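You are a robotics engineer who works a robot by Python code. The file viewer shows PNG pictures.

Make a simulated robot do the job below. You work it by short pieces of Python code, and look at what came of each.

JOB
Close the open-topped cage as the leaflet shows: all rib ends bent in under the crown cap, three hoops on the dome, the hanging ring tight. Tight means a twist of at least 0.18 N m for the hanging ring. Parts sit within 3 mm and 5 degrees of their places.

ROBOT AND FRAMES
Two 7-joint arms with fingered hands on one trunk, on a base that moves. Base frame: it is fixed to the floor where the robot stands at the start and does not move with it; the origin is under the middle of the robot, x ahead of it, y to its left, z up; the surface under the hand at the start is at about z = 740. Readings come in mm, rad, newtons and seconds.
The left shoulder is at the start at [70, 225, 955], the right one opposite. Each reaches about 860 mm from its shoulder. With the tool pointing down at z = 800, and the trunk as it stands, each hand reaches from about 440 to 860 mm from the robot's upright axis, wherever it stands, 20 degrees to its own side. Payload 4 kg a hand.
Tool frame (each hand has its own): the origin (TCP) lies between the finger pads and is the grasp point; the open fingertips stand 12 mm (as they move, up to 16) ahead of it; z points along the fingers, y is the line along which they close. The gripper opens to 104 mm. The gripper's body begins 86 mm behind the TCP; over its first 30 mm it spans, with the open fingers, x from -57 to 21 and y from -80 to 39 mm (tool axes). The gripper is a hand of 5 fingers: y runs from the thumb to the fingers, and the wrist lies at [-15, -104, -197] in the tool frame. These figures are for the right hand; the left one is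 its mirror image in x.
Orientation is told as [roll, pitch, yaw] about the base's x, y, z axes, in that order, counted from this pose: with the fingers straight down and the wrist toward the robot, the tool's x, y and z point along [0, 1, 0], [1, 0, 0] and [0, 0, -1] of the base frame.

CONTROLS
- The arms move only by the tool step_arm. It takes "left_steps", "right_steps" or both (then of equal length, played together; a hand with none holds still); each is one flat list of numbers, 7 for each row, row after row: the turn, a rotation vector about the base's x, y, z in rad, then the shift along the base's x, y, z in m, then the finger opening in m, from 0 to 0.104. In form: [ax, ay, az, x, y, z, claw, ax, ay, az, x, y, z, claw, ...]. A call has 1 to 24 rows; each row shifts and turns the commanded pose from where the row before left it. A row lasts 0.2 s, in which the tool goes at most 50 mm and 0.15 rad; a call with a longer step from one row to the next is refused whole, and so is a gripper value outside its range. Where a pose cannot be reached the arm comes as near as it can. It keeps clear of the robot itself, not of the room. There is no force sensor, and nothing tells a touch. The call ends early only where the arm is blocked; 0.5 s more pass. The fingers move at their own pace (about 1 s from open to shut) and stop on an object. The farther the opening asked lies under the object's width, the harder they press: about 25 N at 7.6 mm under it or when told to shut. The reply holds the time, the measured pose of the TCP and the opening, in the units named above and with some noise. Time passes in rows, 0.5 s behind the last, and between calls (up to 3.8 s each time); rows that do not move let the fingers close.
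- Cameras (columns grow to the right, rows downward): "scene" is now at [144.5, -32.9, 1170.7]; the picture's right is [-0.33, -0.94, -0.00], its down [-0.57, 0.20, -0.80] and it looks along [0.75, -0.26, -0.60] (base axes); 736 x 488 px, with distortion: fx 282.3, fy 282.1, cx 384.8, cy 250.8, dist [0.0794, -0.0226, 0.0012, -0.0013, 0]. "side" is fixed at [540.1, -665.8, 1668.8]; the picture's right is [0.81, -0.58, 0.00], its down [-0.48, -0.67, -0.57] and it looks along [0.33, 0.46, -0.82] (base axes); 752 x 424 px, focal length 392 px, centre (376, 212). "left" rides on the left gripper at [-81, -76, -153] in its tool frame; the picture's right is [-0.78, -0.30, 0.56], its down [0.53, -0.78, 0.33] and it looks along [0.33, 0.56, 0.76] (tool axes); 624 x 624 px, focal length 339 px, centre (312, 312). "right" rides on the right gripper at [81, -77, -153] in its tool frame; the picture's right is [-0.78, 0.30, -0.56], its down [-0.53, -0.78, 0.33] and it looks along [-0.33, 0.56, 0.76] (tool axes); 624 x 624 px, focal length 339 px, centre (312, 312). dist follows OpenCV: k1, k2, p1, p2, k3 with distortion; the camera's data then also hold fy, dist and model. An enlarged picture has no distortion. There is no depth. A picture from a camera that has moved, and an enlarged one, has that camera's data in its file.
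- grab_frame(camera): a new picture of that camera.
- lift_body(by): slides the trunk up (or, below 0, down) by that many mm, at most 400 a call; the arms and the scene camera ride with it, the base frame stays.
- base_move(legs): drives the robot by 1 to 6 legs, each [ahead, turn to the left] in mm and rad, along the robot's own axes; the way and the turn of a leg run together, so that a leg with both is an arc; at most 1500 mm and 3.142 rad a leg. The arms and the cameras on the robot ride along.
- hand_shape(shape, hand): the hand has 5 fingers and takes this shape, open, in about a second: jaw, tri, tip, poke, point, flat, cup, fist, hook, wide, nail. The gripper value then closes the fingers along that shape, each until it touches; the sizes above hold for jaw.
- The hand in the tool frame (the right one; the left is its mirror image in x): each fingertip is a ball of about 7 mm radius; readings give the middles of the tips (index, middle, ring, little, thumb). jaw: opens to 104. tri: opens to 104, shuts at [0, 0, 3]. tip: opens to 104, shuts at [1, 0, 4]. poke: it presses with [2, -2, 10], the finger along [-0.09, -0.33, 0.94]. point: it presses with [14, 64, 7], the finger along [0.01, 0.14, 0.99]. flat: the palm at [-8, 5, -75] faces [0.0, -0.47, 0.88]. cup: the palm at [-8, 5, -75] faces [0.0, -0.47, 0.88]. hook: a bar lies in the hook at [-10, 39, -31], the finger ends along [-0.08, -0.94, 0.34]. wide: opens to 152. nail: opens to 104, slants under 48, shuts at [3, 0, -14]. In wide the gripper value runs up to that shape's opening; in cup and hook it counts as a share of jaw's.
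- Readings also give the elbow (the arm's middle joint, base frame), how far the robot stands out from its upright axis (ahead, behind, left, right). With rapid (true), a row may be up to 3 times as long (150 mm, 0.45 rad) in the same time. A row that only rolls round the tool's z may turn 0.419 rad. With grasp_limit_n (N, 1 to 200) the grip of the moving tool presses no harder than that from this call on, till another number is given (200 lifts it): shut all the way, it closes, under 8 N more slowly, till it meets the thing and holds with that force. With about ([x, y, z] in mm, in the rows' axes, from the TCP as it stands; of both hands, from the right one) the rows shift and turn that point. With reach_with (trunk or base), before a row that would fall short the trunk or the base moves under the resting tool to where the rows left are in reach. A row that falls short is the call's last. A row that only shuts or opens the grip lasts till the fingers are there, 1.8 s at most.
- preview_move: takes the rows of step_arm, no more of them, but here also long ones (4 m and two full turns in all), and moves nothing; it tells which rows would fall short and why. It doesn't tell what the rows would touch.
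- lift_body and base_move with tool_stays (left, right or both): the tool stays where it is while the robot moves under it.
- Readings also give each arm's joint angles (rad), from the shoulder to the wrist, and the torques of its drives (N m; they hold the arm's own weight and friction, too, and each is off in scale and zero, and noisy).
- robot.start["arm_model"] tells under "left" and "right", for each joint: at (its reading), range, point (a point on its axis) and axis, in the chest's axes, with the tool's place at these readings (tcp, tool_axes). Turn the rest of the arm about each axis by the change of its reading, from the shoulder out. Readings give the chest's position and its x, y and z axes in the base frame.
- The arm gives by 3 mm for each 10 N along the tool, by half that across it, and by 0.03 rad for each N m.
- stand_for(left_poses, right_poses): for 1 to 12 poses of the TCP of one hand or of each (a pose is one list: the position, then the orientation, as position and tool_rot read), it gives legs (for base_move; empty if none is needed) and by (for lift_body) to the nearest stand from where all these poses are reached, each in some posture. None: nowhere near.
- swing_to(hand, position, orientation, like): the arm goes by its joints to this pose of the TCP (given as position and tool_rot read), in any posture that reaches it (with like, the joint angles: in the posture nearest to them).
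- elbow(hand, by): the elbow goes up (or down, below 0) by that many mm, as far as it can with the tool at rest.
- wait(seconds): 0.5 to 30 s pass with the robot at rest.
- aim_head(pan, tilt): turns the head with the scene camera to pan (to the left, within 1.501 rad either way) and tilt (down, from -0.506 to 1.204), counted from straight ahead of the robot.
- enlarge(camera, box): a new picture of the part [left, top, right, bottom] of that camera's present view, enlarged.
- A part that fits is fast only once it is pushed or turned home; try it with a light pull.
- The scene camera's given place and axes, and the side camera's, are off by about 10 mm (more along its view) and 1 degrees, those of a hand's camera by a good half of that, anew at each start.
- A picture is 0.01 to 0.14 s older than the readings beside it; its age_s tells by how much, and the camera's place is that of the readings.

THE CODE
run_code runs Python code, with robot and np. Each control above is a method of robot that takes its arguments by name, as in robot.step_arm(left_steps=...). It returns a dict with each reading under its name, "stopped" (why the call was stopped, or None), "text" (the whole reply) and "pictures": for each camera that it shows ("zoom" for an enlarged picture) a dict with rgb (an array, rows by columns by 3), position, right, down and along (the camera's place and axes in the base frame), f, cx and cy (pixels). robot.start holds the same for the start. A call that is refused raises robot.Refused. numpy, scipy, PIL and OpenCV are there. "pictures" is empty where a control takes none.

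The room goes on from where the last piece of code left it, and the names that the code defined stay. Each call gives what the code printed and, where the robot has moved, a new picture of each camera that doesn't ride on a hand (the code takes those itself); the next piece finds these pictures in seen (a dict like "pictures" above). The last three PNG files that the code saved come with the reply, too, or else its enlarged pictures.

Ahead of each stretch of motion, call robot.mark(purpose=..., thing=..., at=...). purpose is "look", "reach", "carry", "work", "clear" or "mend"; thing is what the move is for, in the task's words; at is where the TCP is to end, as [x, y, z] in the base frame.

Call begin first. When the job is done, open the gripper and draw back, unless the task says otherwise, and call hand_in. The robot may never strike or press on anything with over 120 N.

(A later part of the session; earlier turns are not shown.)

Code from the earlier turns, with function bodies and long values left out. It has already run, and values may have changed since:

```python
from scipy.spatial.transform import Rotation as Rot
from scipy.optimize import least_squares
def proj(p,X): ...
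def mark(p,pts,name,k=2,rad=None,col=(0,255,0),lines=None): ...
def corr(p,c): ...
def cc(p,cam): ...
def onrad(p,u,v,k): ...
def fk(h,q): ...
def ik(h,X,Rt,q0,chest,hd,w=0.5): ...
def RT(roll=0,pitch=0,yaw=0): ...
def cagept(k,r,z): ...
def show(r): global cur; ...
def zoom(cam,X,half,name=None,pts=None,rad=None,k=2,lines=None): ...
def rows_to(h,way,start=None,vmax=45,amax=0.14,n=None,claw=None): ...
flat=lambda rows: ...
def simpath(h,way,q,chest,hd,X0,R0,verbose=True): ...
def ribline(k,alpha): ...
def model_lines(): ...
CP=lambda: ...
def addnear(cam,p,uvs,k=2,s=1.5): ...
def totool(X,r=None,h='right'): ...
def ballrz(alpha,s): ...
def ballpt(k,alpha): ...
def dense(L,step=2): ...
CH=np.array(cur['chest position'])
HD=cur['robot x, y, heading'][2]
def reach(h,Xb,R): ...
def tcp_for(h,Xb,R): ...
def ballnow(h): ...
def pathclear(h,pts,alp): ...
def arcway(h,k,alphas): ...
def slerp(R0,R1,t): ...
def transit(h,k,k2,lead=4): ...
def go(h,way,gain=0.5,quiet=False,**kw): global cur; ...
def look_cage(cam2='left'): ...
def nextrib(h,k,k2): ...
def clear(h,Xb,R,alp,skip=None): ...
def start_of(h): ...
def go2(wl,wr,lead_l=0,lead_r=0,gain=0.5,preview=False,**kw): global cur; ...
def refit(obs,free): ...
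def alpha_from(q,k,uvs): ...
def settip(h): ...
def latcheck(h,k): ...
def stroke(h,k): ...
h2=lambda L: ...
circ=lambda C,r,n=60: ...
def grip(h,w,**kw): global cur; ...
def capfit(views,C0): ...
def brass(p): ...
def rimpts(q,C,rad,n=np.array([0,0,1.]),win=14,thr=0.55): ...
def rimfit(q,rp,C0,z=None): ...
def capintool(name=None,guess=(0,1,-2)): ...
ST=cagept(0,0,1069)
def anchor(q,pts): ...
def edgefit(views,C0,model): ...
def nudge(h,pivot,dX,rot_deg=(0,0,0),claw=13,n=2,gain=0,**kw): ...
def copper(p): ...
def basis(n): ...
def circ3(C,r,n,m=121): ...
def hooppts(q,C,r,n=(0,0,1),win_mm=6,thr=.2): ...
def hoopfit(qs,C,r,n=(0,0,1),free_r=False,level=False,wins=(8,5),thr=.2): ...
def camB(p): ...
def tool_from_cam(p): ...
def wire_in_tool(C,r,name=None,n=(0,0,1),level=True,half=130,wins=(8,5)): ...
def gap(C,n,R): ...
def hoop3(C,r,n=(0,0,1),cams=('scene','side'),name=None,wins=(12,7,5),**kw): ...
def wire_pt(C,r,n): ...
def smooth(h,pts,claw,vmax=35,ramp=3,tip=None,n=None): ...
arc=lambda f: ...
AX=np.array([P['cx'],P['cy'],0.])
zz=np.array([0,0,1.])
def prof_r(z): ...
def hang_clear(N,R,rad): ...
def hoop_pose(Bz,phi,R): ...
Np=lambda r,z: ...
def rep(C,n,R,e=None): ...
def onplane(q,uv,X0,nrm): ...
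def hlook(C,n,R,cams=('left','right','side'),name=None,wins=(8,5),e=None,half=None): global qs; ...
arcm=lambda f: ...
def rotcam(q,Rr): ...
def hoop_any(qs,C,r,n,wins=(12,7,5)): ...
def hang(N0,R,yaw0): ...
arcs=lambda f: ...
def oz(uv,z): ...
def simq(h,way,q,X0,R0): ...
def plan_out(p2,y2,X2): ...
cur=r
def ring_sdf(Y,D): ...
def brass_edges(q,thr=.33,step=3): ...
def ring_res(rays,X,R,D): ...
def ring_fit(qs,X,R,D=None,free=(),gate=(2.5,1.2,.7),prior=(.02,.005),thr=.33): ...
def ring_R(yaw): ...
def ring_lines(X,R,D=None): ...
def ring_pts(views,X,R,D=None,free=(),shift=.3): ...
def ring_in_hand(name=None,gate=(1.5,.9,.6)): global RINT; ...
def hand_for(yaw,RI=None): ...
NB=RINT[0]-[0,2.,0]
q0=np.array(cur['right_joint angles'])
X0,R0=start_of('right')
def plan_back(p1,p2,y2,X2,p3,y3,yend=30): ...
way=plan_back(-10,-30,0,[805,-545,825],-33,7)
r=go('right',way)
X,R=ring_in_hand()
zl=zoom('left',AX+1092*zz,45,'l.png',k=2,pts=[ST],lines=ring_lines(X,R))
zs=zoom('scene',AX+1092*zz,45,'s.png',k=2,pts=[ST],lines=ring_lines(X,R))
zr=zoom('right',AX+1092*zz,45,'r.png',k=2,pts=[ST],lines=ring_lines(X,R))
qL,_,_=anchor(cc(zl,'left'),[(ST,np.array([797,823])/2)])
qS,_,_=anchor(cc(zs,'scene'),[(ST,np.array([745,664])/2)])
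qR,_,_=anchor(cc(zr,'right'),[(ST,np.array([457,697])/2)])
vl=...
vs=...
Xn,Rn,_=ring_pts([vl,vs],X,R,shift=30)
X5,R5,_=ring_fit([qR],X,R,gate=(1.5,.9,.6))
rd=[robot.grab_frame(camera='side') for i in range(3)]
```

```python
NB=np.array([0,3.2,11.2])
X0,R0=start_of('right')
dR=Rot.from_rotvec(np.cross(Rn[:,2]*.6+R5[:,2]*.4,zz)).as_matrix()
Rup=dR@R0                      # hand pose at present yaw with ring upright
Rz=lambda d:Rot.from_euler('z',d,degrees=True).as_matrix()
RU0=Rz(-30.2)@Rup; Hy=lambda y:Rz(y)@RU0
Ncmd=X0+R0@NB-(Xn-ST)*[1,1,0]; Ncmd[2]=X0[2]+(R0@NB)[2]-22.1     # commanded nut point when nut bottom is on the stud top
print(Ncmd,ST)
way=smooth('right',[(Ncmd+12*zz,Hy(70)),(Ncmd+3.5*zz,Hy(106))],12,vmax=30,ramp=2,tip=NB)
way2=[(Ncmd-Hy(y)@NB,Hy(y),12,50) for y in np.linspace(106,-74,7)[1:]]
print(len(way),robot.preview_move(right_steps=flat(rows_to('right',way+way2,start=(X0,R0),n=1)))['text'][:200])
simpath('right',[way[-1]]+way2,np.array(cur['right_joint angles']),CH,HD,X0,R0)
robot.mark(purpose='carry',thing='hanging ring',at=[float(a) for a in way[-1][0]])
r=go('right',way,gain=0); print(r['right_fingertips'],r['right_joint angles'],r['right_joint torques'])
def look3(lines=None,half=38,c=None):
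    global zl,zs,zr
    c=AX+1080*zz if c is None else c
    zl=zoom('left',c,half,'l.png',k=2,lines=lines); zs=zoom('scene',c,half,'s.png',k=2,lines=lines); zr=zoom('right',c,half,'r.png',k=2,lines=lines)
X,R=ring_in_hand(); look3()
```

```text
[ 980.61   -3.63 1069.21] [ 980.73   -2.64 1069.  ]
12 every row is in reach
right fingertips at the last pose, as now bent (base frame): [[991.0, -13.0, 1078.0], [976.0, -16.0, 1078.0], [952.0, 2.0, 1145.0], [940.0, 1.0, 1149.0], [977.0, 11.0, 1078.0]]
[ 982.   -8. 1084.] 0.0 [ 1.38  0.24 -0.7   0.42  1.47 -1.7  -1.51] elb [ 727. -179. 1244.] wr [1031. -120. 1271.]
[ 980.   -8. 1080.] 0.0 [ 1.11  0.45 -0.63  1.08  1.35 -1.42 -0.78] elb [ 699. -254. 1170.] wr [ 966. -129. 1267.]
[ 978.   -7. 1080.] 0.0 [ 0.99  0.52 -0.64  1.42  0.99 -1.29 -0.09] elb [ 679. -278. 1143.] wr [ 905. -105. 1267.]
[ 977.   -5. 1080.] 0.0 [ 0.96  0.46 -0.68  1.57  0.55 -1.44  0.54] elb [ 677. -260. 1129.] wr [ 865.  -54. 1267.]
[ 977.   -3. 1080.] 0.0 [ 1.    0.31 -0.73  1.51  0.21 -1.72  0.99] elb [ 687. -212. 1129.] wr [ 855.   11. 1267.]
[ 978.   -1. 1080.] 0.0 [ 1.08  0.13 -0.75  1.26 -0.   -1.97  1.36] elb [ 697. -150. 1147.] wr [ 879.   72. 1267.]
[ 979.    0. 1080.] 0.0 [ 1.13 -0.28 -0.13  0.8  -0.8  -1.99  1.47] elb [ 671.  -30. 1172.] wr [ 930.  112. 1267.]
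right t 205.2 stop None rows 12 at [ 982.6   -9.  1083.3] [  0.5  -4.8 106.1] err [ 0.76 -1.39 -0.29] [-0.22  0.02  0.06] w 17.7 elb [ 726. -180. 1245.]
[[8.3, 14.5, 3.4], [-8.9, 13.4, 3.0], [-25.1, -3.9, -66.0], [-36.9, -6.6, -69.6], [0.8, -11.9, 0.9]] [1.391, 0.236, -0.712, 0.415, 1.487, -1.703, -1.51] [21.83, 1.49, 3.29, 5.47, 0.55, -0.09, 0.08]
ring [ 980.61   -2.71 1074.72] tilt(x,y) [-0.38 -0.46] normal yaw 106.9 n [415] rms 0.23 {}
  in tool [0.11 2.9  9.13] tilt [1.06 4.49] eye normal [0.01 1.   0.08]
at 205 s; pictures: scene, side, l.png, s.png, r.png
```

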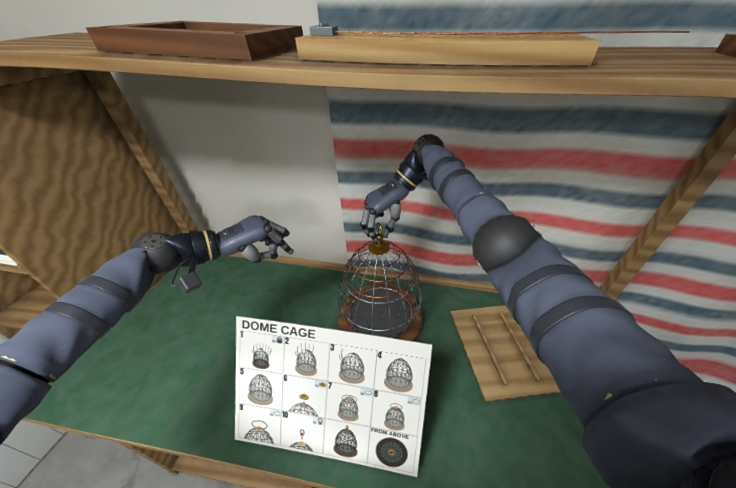

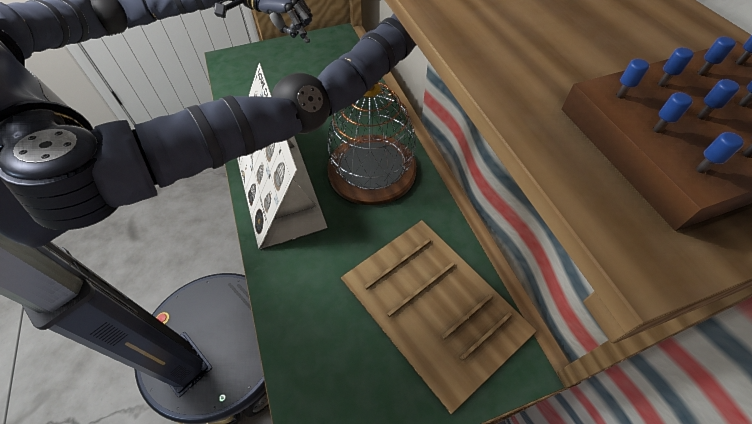

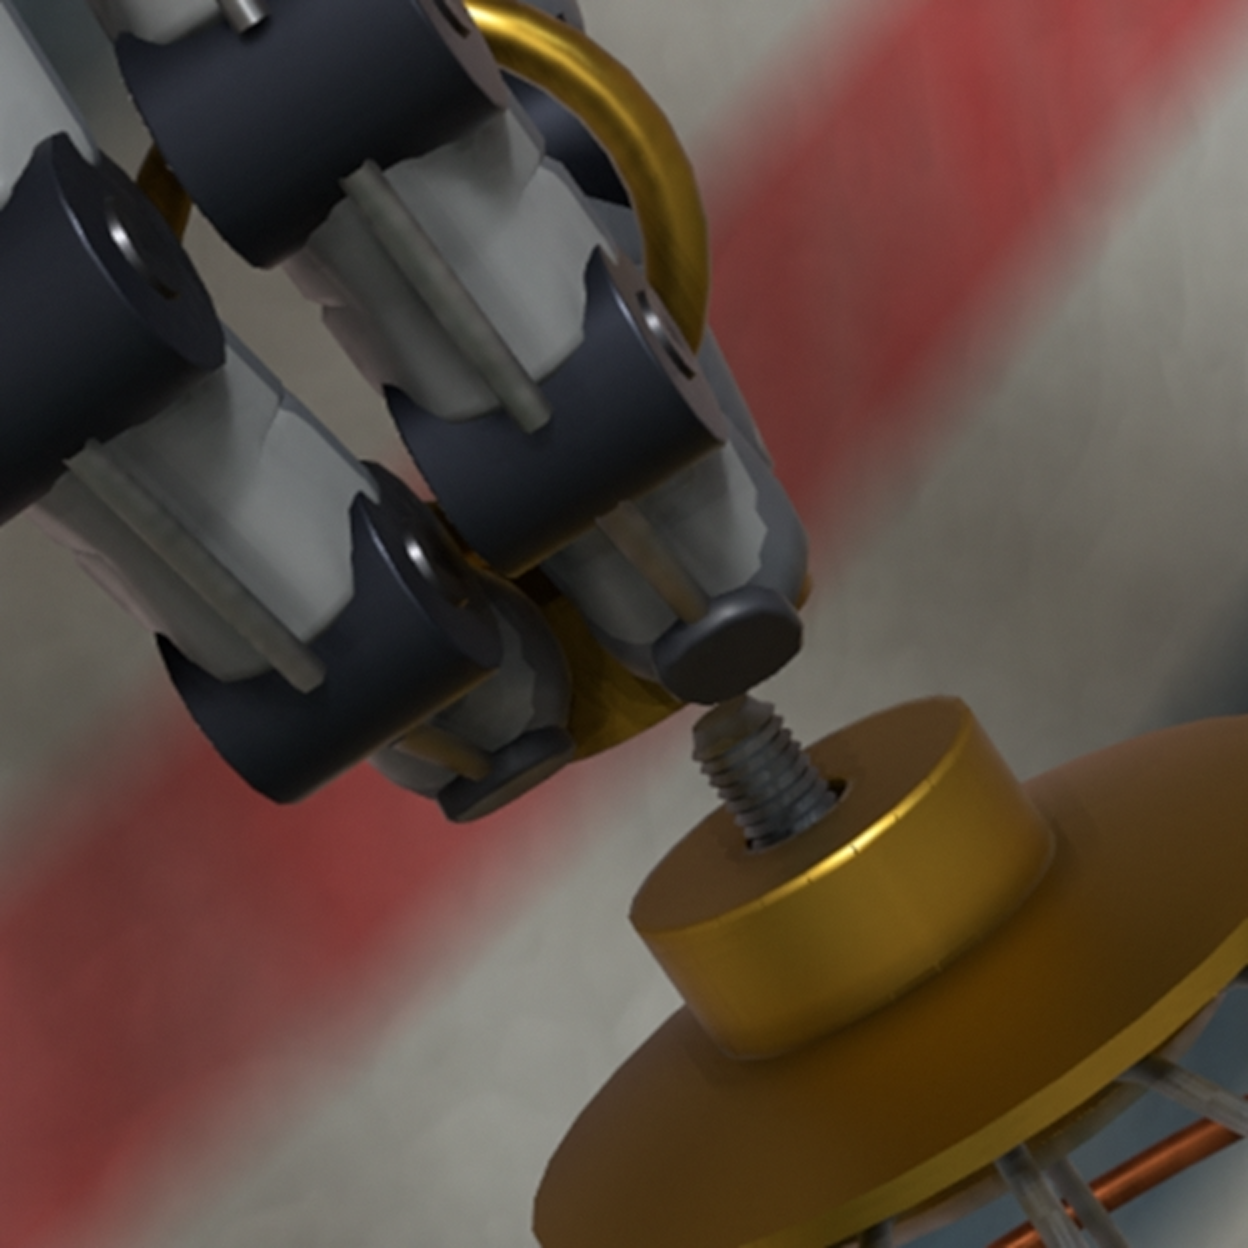

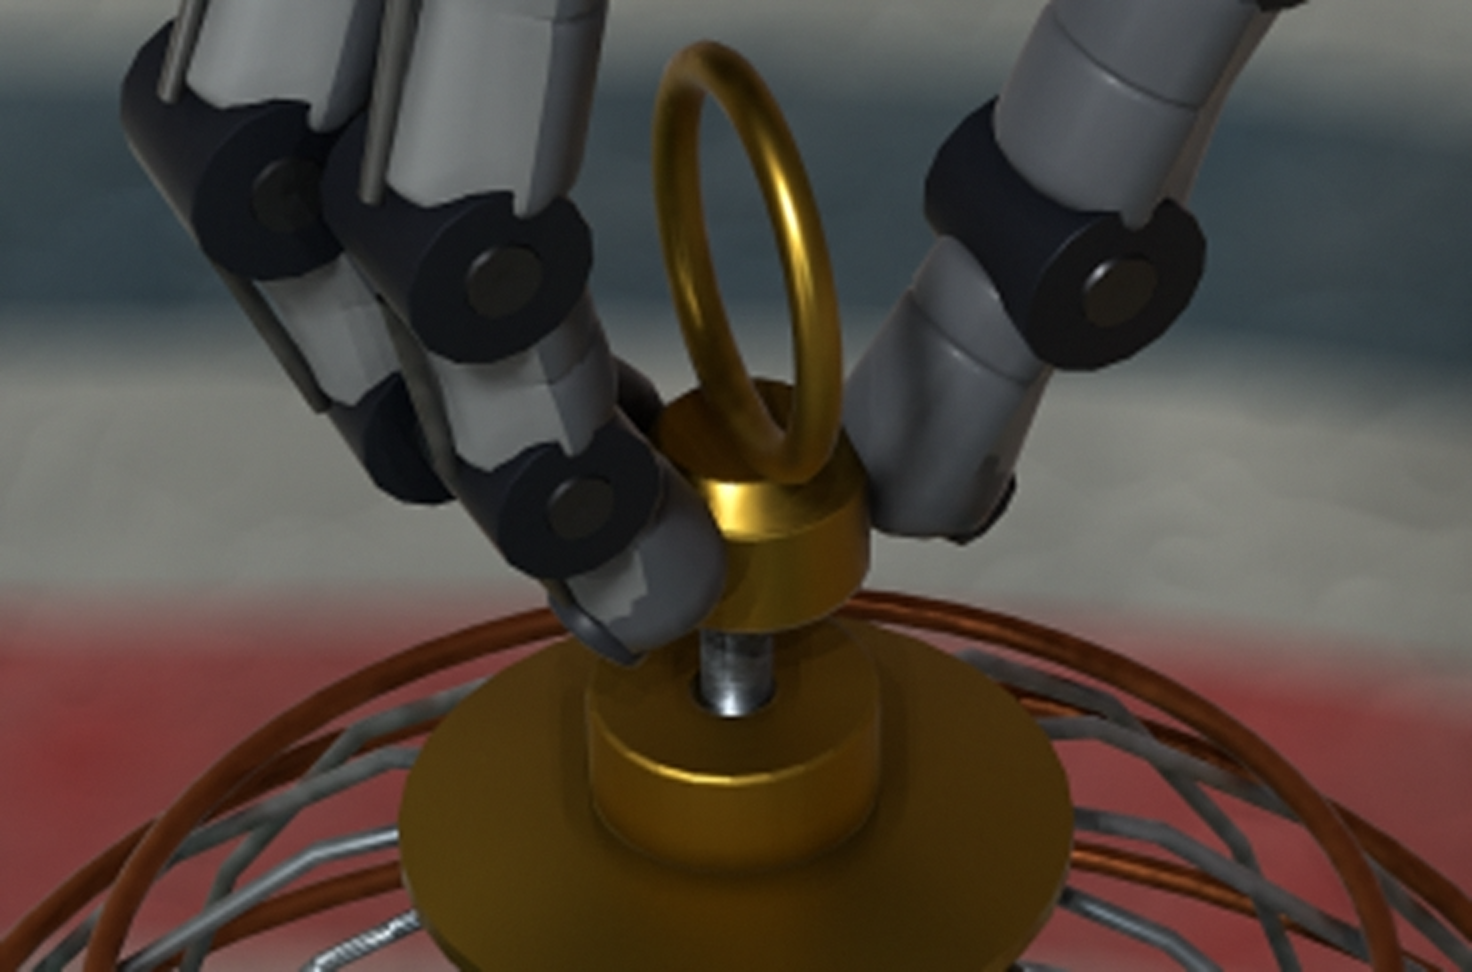

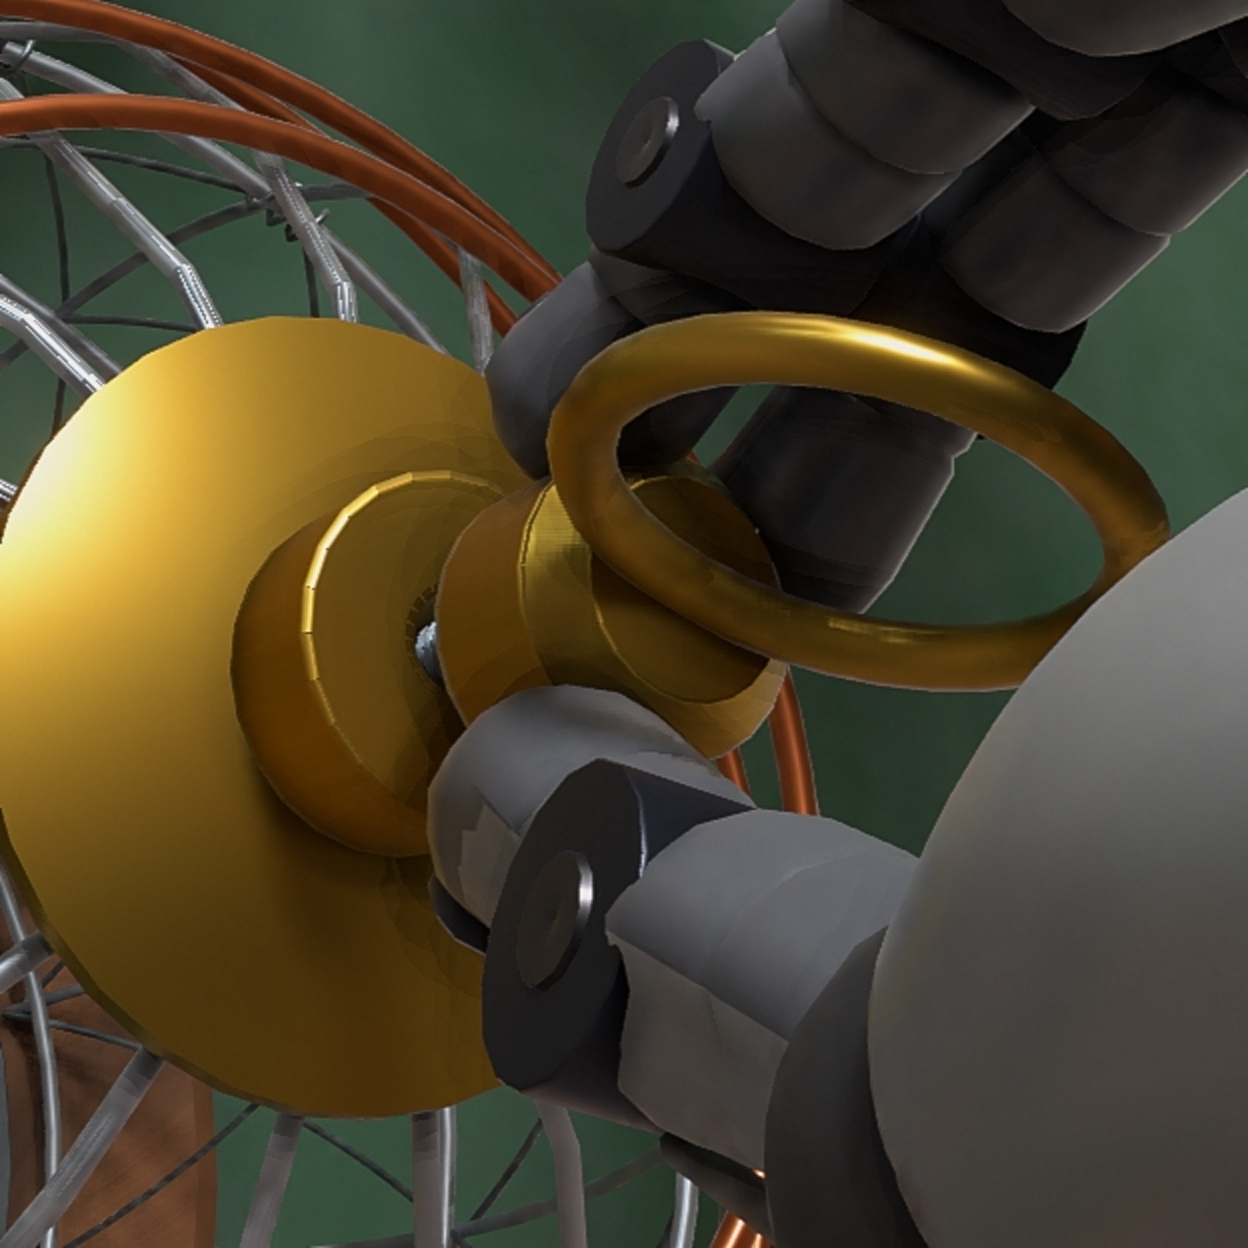

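```python
BO=ST-8*zz
def anchor_c(q,uvs,C=None,r=12):
    Xs=circ3(BO if C is None else C,r,zz,721)
    def f(x):
        pr=proj(corr(q,np.r_[0,0,0,x]),Xs)[:-1]; out=[]
        for uv in np.array(uvs)/2:
            i=np.linalg.norm(pr-uv,axis=1).argmin(); tg=pr[(i+1)%720]-pr[i-1]; tg/=np.linalg.norm(tg); out.append(tg[0]*(uv[1]-pr[i,1])-tg[1]*(uv[0]-pr[i,0]))
        return np.r_[out,x*[.01,.01,.08]]
    s=least_squares(f,[0,0,0.]); print('anchor',s.x,np.std(s.fun).round(2)); return corr(q,np.r_[0,0,0,s.x])
qL,_,_=anchor(cc(zl,'left'),[(ST,np.array([721,712])/2)])
qS=anchor_c(cc(zs,'scene'),[(589,700),(610,745),(670,776),(735,784),(800,776),(860,742),(881,695),(845,635)])
qR=anchor_c(cc(zr,'right'),[(302,610),(326,528),(398,470),(480,477),(311,680),(336,735)])
vs=(qS,dict(eye=[(705,62),(675,130),(680,260),(720,385),(775,455),(815,440),(820,330),(790,195),(745,95)],bot=[(705,627),(760,633),(820,620),(868,570)],sh=[(725,538),(770,542),(830,524),(866,485)],top=[(662,430),(690,470),(730,482),(690,392),(780,380)]))
vl=(qL,dict(bot=[(578,760),(630,740),(685,707),(812,585)],eye=[(490,25),(570,65),(640,140),(678,230),(678,310)]))
vr=(qR,dict(bot=[(437,625),(447,560),(480,510),(445,680),(466,724)],sh=[(520,580),(535,500),(530,650),(720,756),(770,715),(788,670)],top=[(594,590),(615,650),(660,690),(710,701),(760,675)],eye=[(583,445),(650,370),(780,347),(930,375),(1060,445),(1135,535),(1085,625),(950,658),(800,630),(680,570),(605,505)]))
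Xn,Rn,_=ring_pts([vs,vl,vr],X,R,shift=3); print(Xn-ST)
Xn2,Rn2,_=ring_pts([vs,vl],X,R,shift=30); print(Xn2-ST)
ex=[circ(BO,12),np.array([ST-25*zz,ST+70*zz])]
mark(qL,[ST],'l.png',k=1,lines=ring_lines(Xn,Rn)+ex); mark(qS,[ST],'s.png',k=1,lines=ring_lines(Xn,Rn)+ex); mark(qR,[ST],'r.png',k=1,lines=ring_lines(Xn,Rn)+ex)
```

```text
anchor [ 1.26  0.27 -6.43] 0.53
anchor [-18.38   1.71   6.4 ] 0.87
ring [ 982.99   -3.95 1073.45] tilt(x,y) [-0.39 -0.41] normal yaw 107.6 rms 0.23 {} [ 0.65  0.37 -0.24  0.23]
[ 2.26 -1.32  4.45]
ring [ 983.37   -3.9  1073.11] tilt(x,y) [-1.13 -0.68] normal yaw 109.0 rms 0.31 {} [0.03 0.01]
[ 2.65 -1.26  4.11]
at 205 s; pictures: l.png, s.png, r.png
```

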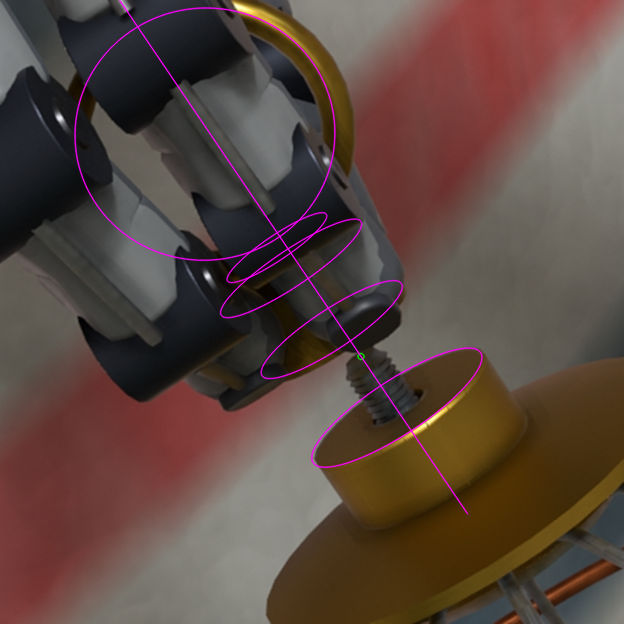

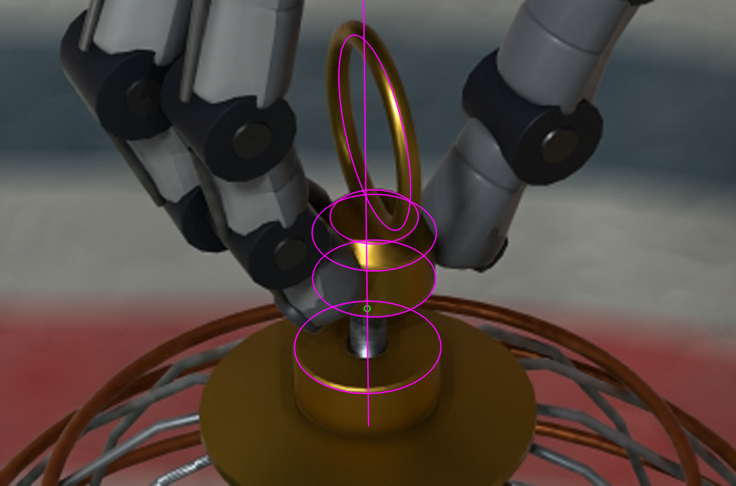

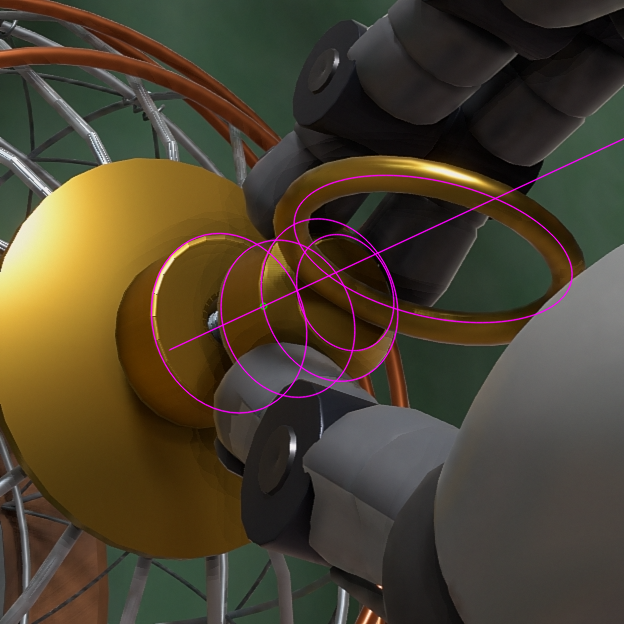

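```python
NB=np.array([.3,1.3,11.2])
X0,R0=start_of('right'); Xa=X0+[-2.2,1.3,-1.5]; Xb=X0+[-2.2,1.3,-7.3]
robot.mark(purpose='carry',thing='hanging ring',at=[float(a) for a in Xb])
r=go('right',[(Xa,R0,12,2),(Xb,R0,12,2)],gain=0); print(r['right_fingertips'],r['right_joint torques'])
X,R=ring_in_hand(); look3()
```

```text
right t 206.7 stop None rows 5 at [ 979.7   -5.8 1075.5] [  0.4  -5.  106. ] err [ 0.06  0.51 -0.79] [-0.02 -0.04 -0.07] w 17.8 elb [ 724. -186. 1236.]
[[8.3, 14.5, 3.4], [-8.9, 13.4, 3.0], [-25.1, -3.9, -66.0], [-36.9, -6.6, -69.6], [0.8, -11.9, 0.9]] [22.63, 2.17, 3.77, 4.88, 0.46, -0.37, 0.04]
ring [ 978.     -0.37 1067.49] tilt(x,y) [0.54 0.58] normal yaw 107.3 n [373] rms 0.22 {}
  in tool [0.23 3.12 9.48] tilt [-0.16  5.21] eye normal [0.02 1.   0.09]
at 207 s; pictures: scene, side, l.png, s.png, r.png
```

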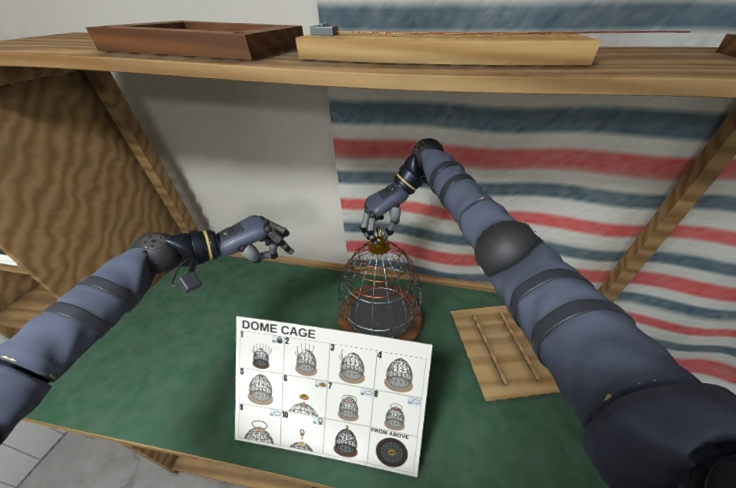

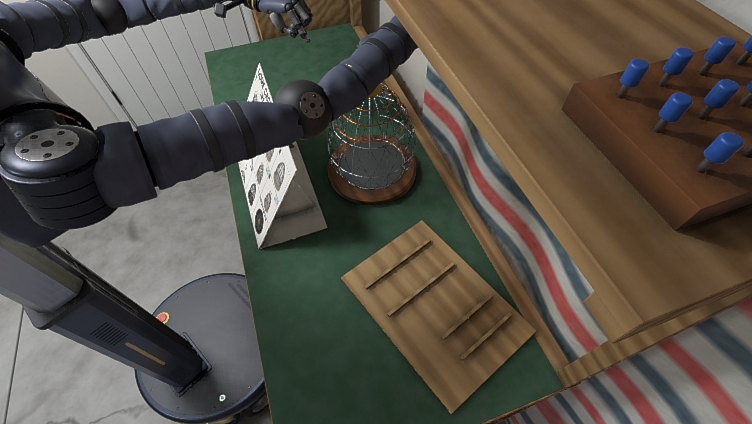

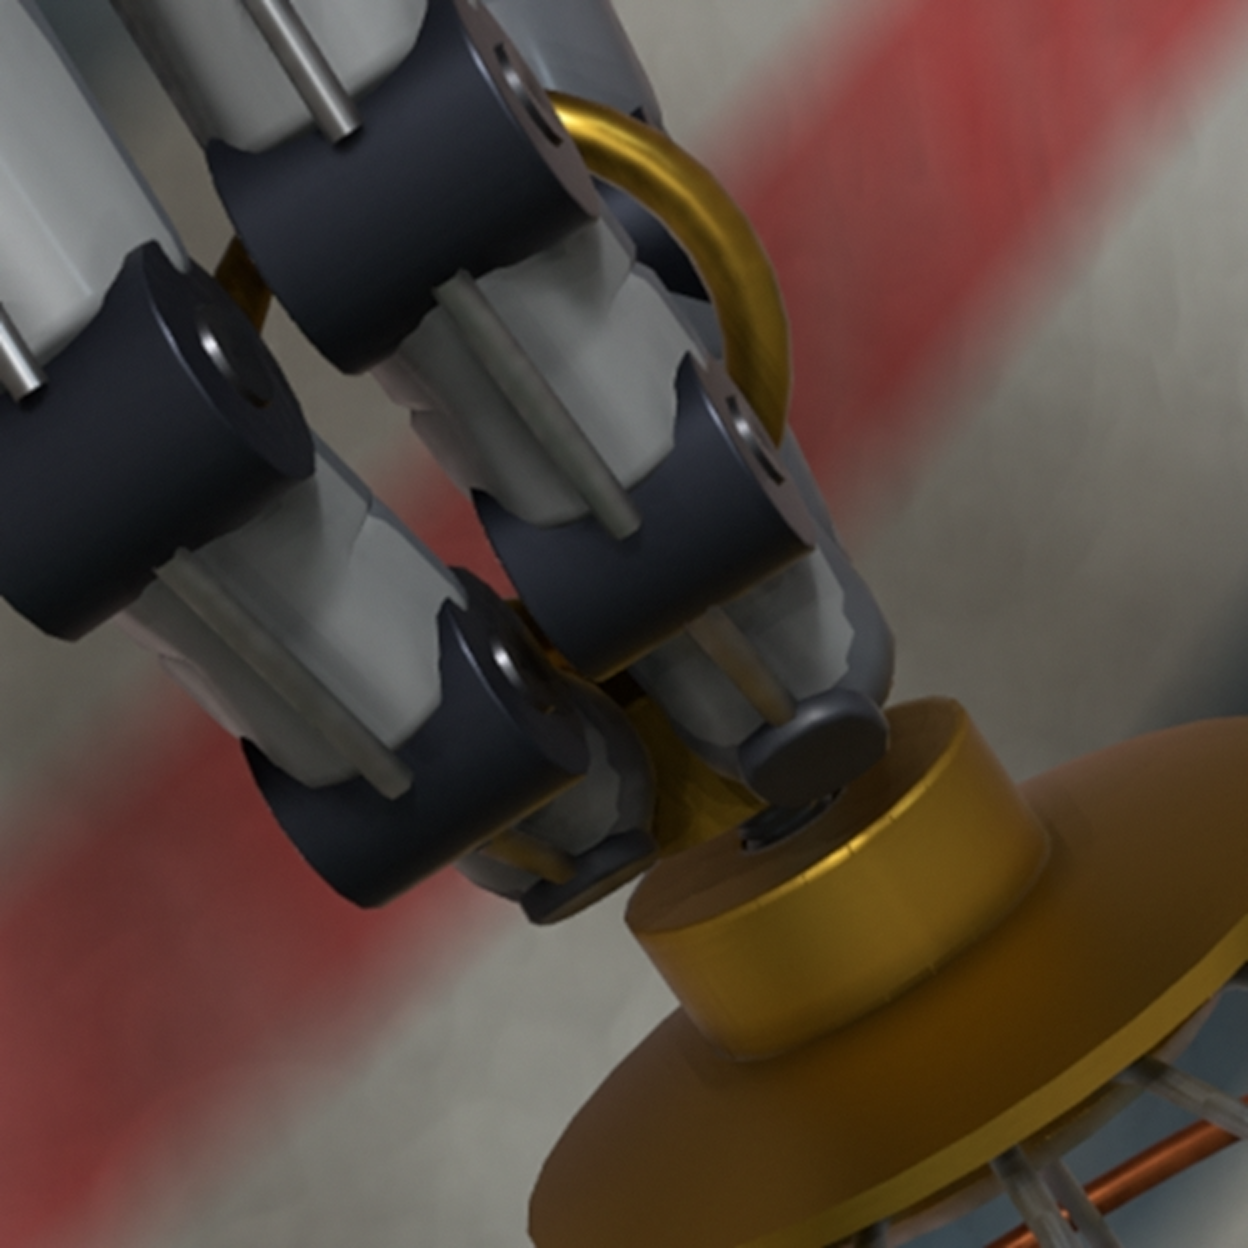

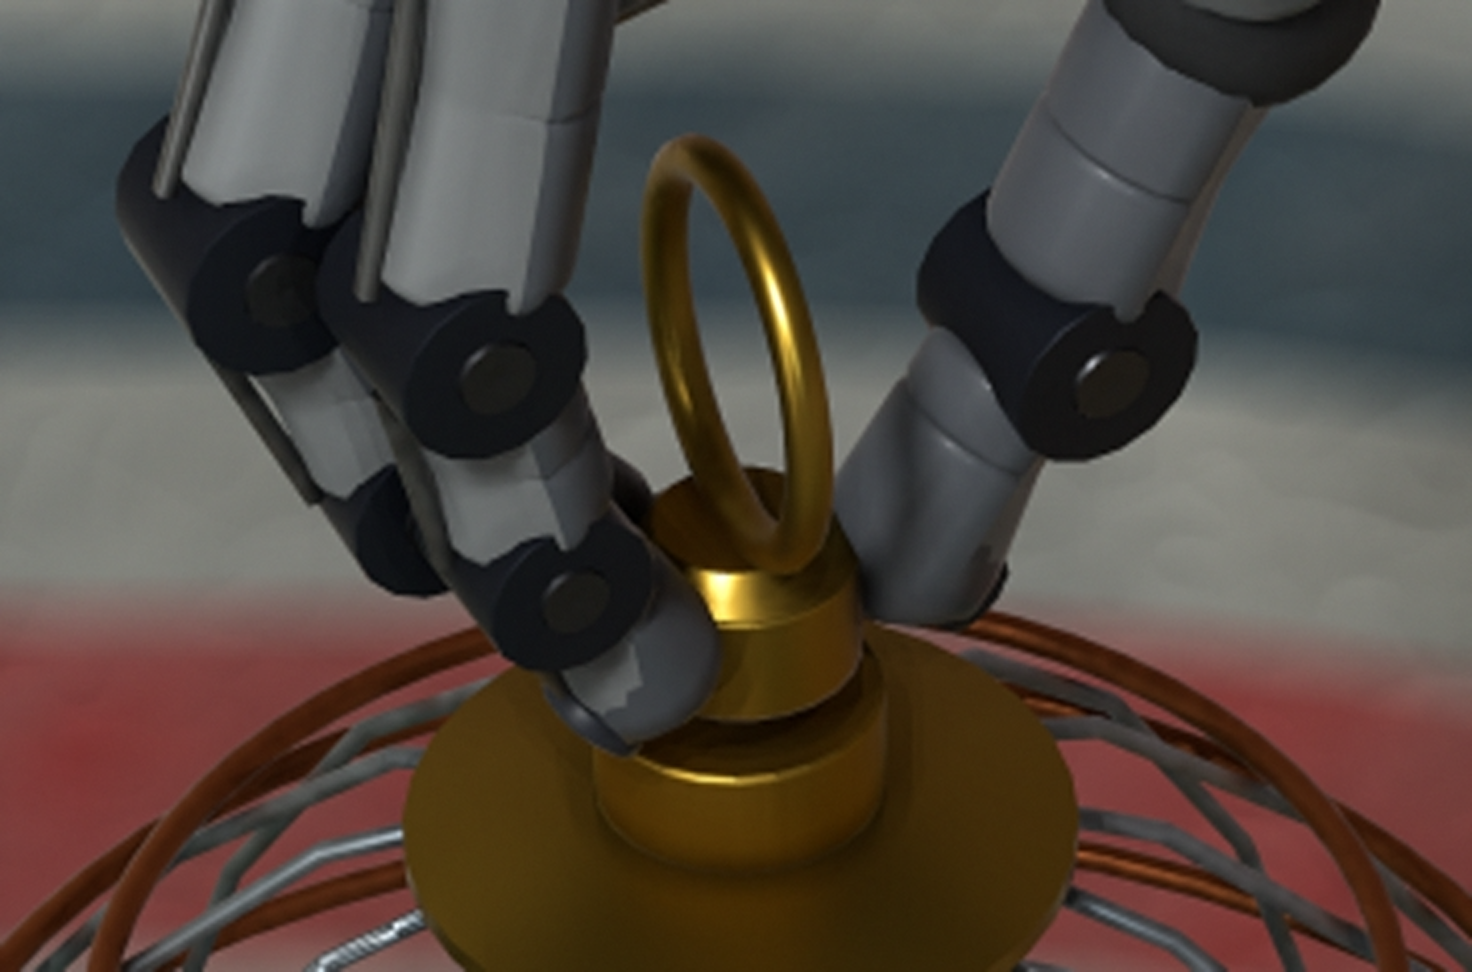

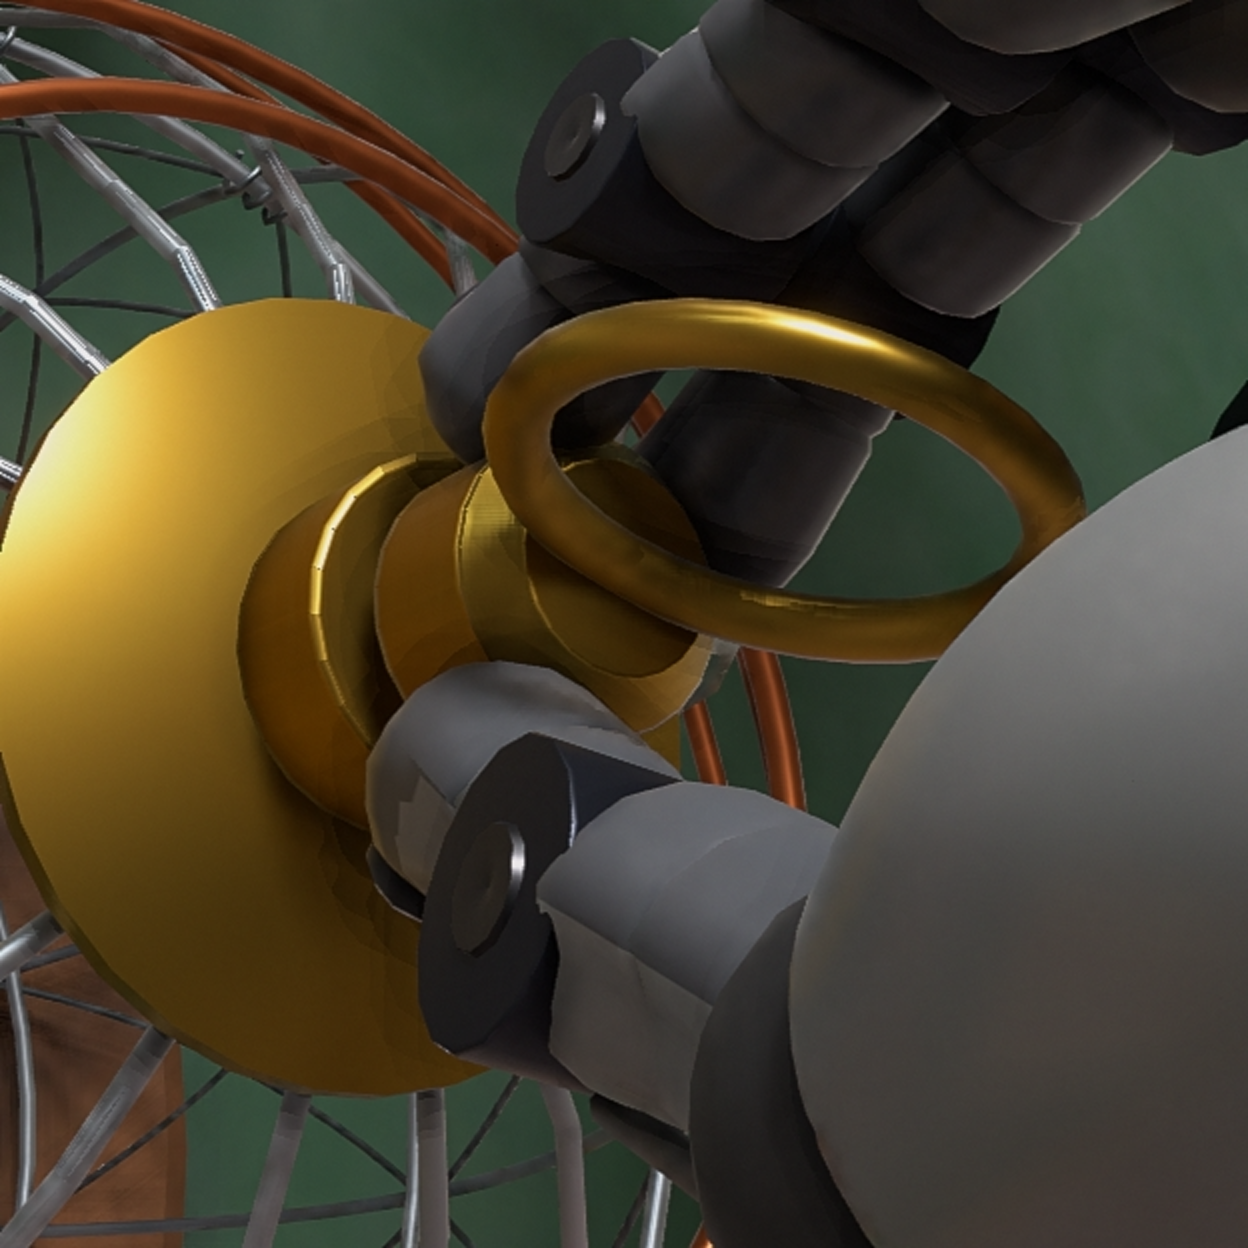

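```python
X0,R0=start_of('right'); Xb=X0-3.3*zz
robot.mark(purpose='carry',thing='hanging ring',at=[float(a) for a in Xb])
r=go('right',[(Xb,R0,12,1.2)],gain=0); print(r['right_fingertips'],r['right_joint torques'])
X,R=ring_in_hand(); look3()
```

```text
right t 207.7 stop None rows 3 at [ 980.    -5.5 1074.7] [  0.3  -5.  106. ] err [0.36 0.81 1.71] [ 0.01 -0.15 -0.08] w 17.8 elb [ 728. -184. 1234.]
[[8.0, 13.6, 2.7], [-9.0, 14.1, 3.4], [-25.1, -3.9, -66.0], [-36.9, -6.6, -69.6], [0.8, -11.9, 0.9]] [19.43, 1.62, 3.06, 4.74, 0.16, -0.36, 0.07]
ring [ 978.22   -2.32 1067.01] tilt(x,y) [-0.31  0.72] normal yaw 107.7 n [373] rms 0.23 {}
  in tool [-0.06  2.71  8.79] tilt [0.54 5.65] eye normal [0.03 0.99 0.1 ]
at 208 s; pictures: scene, side, l.png, s.png, r.png
```

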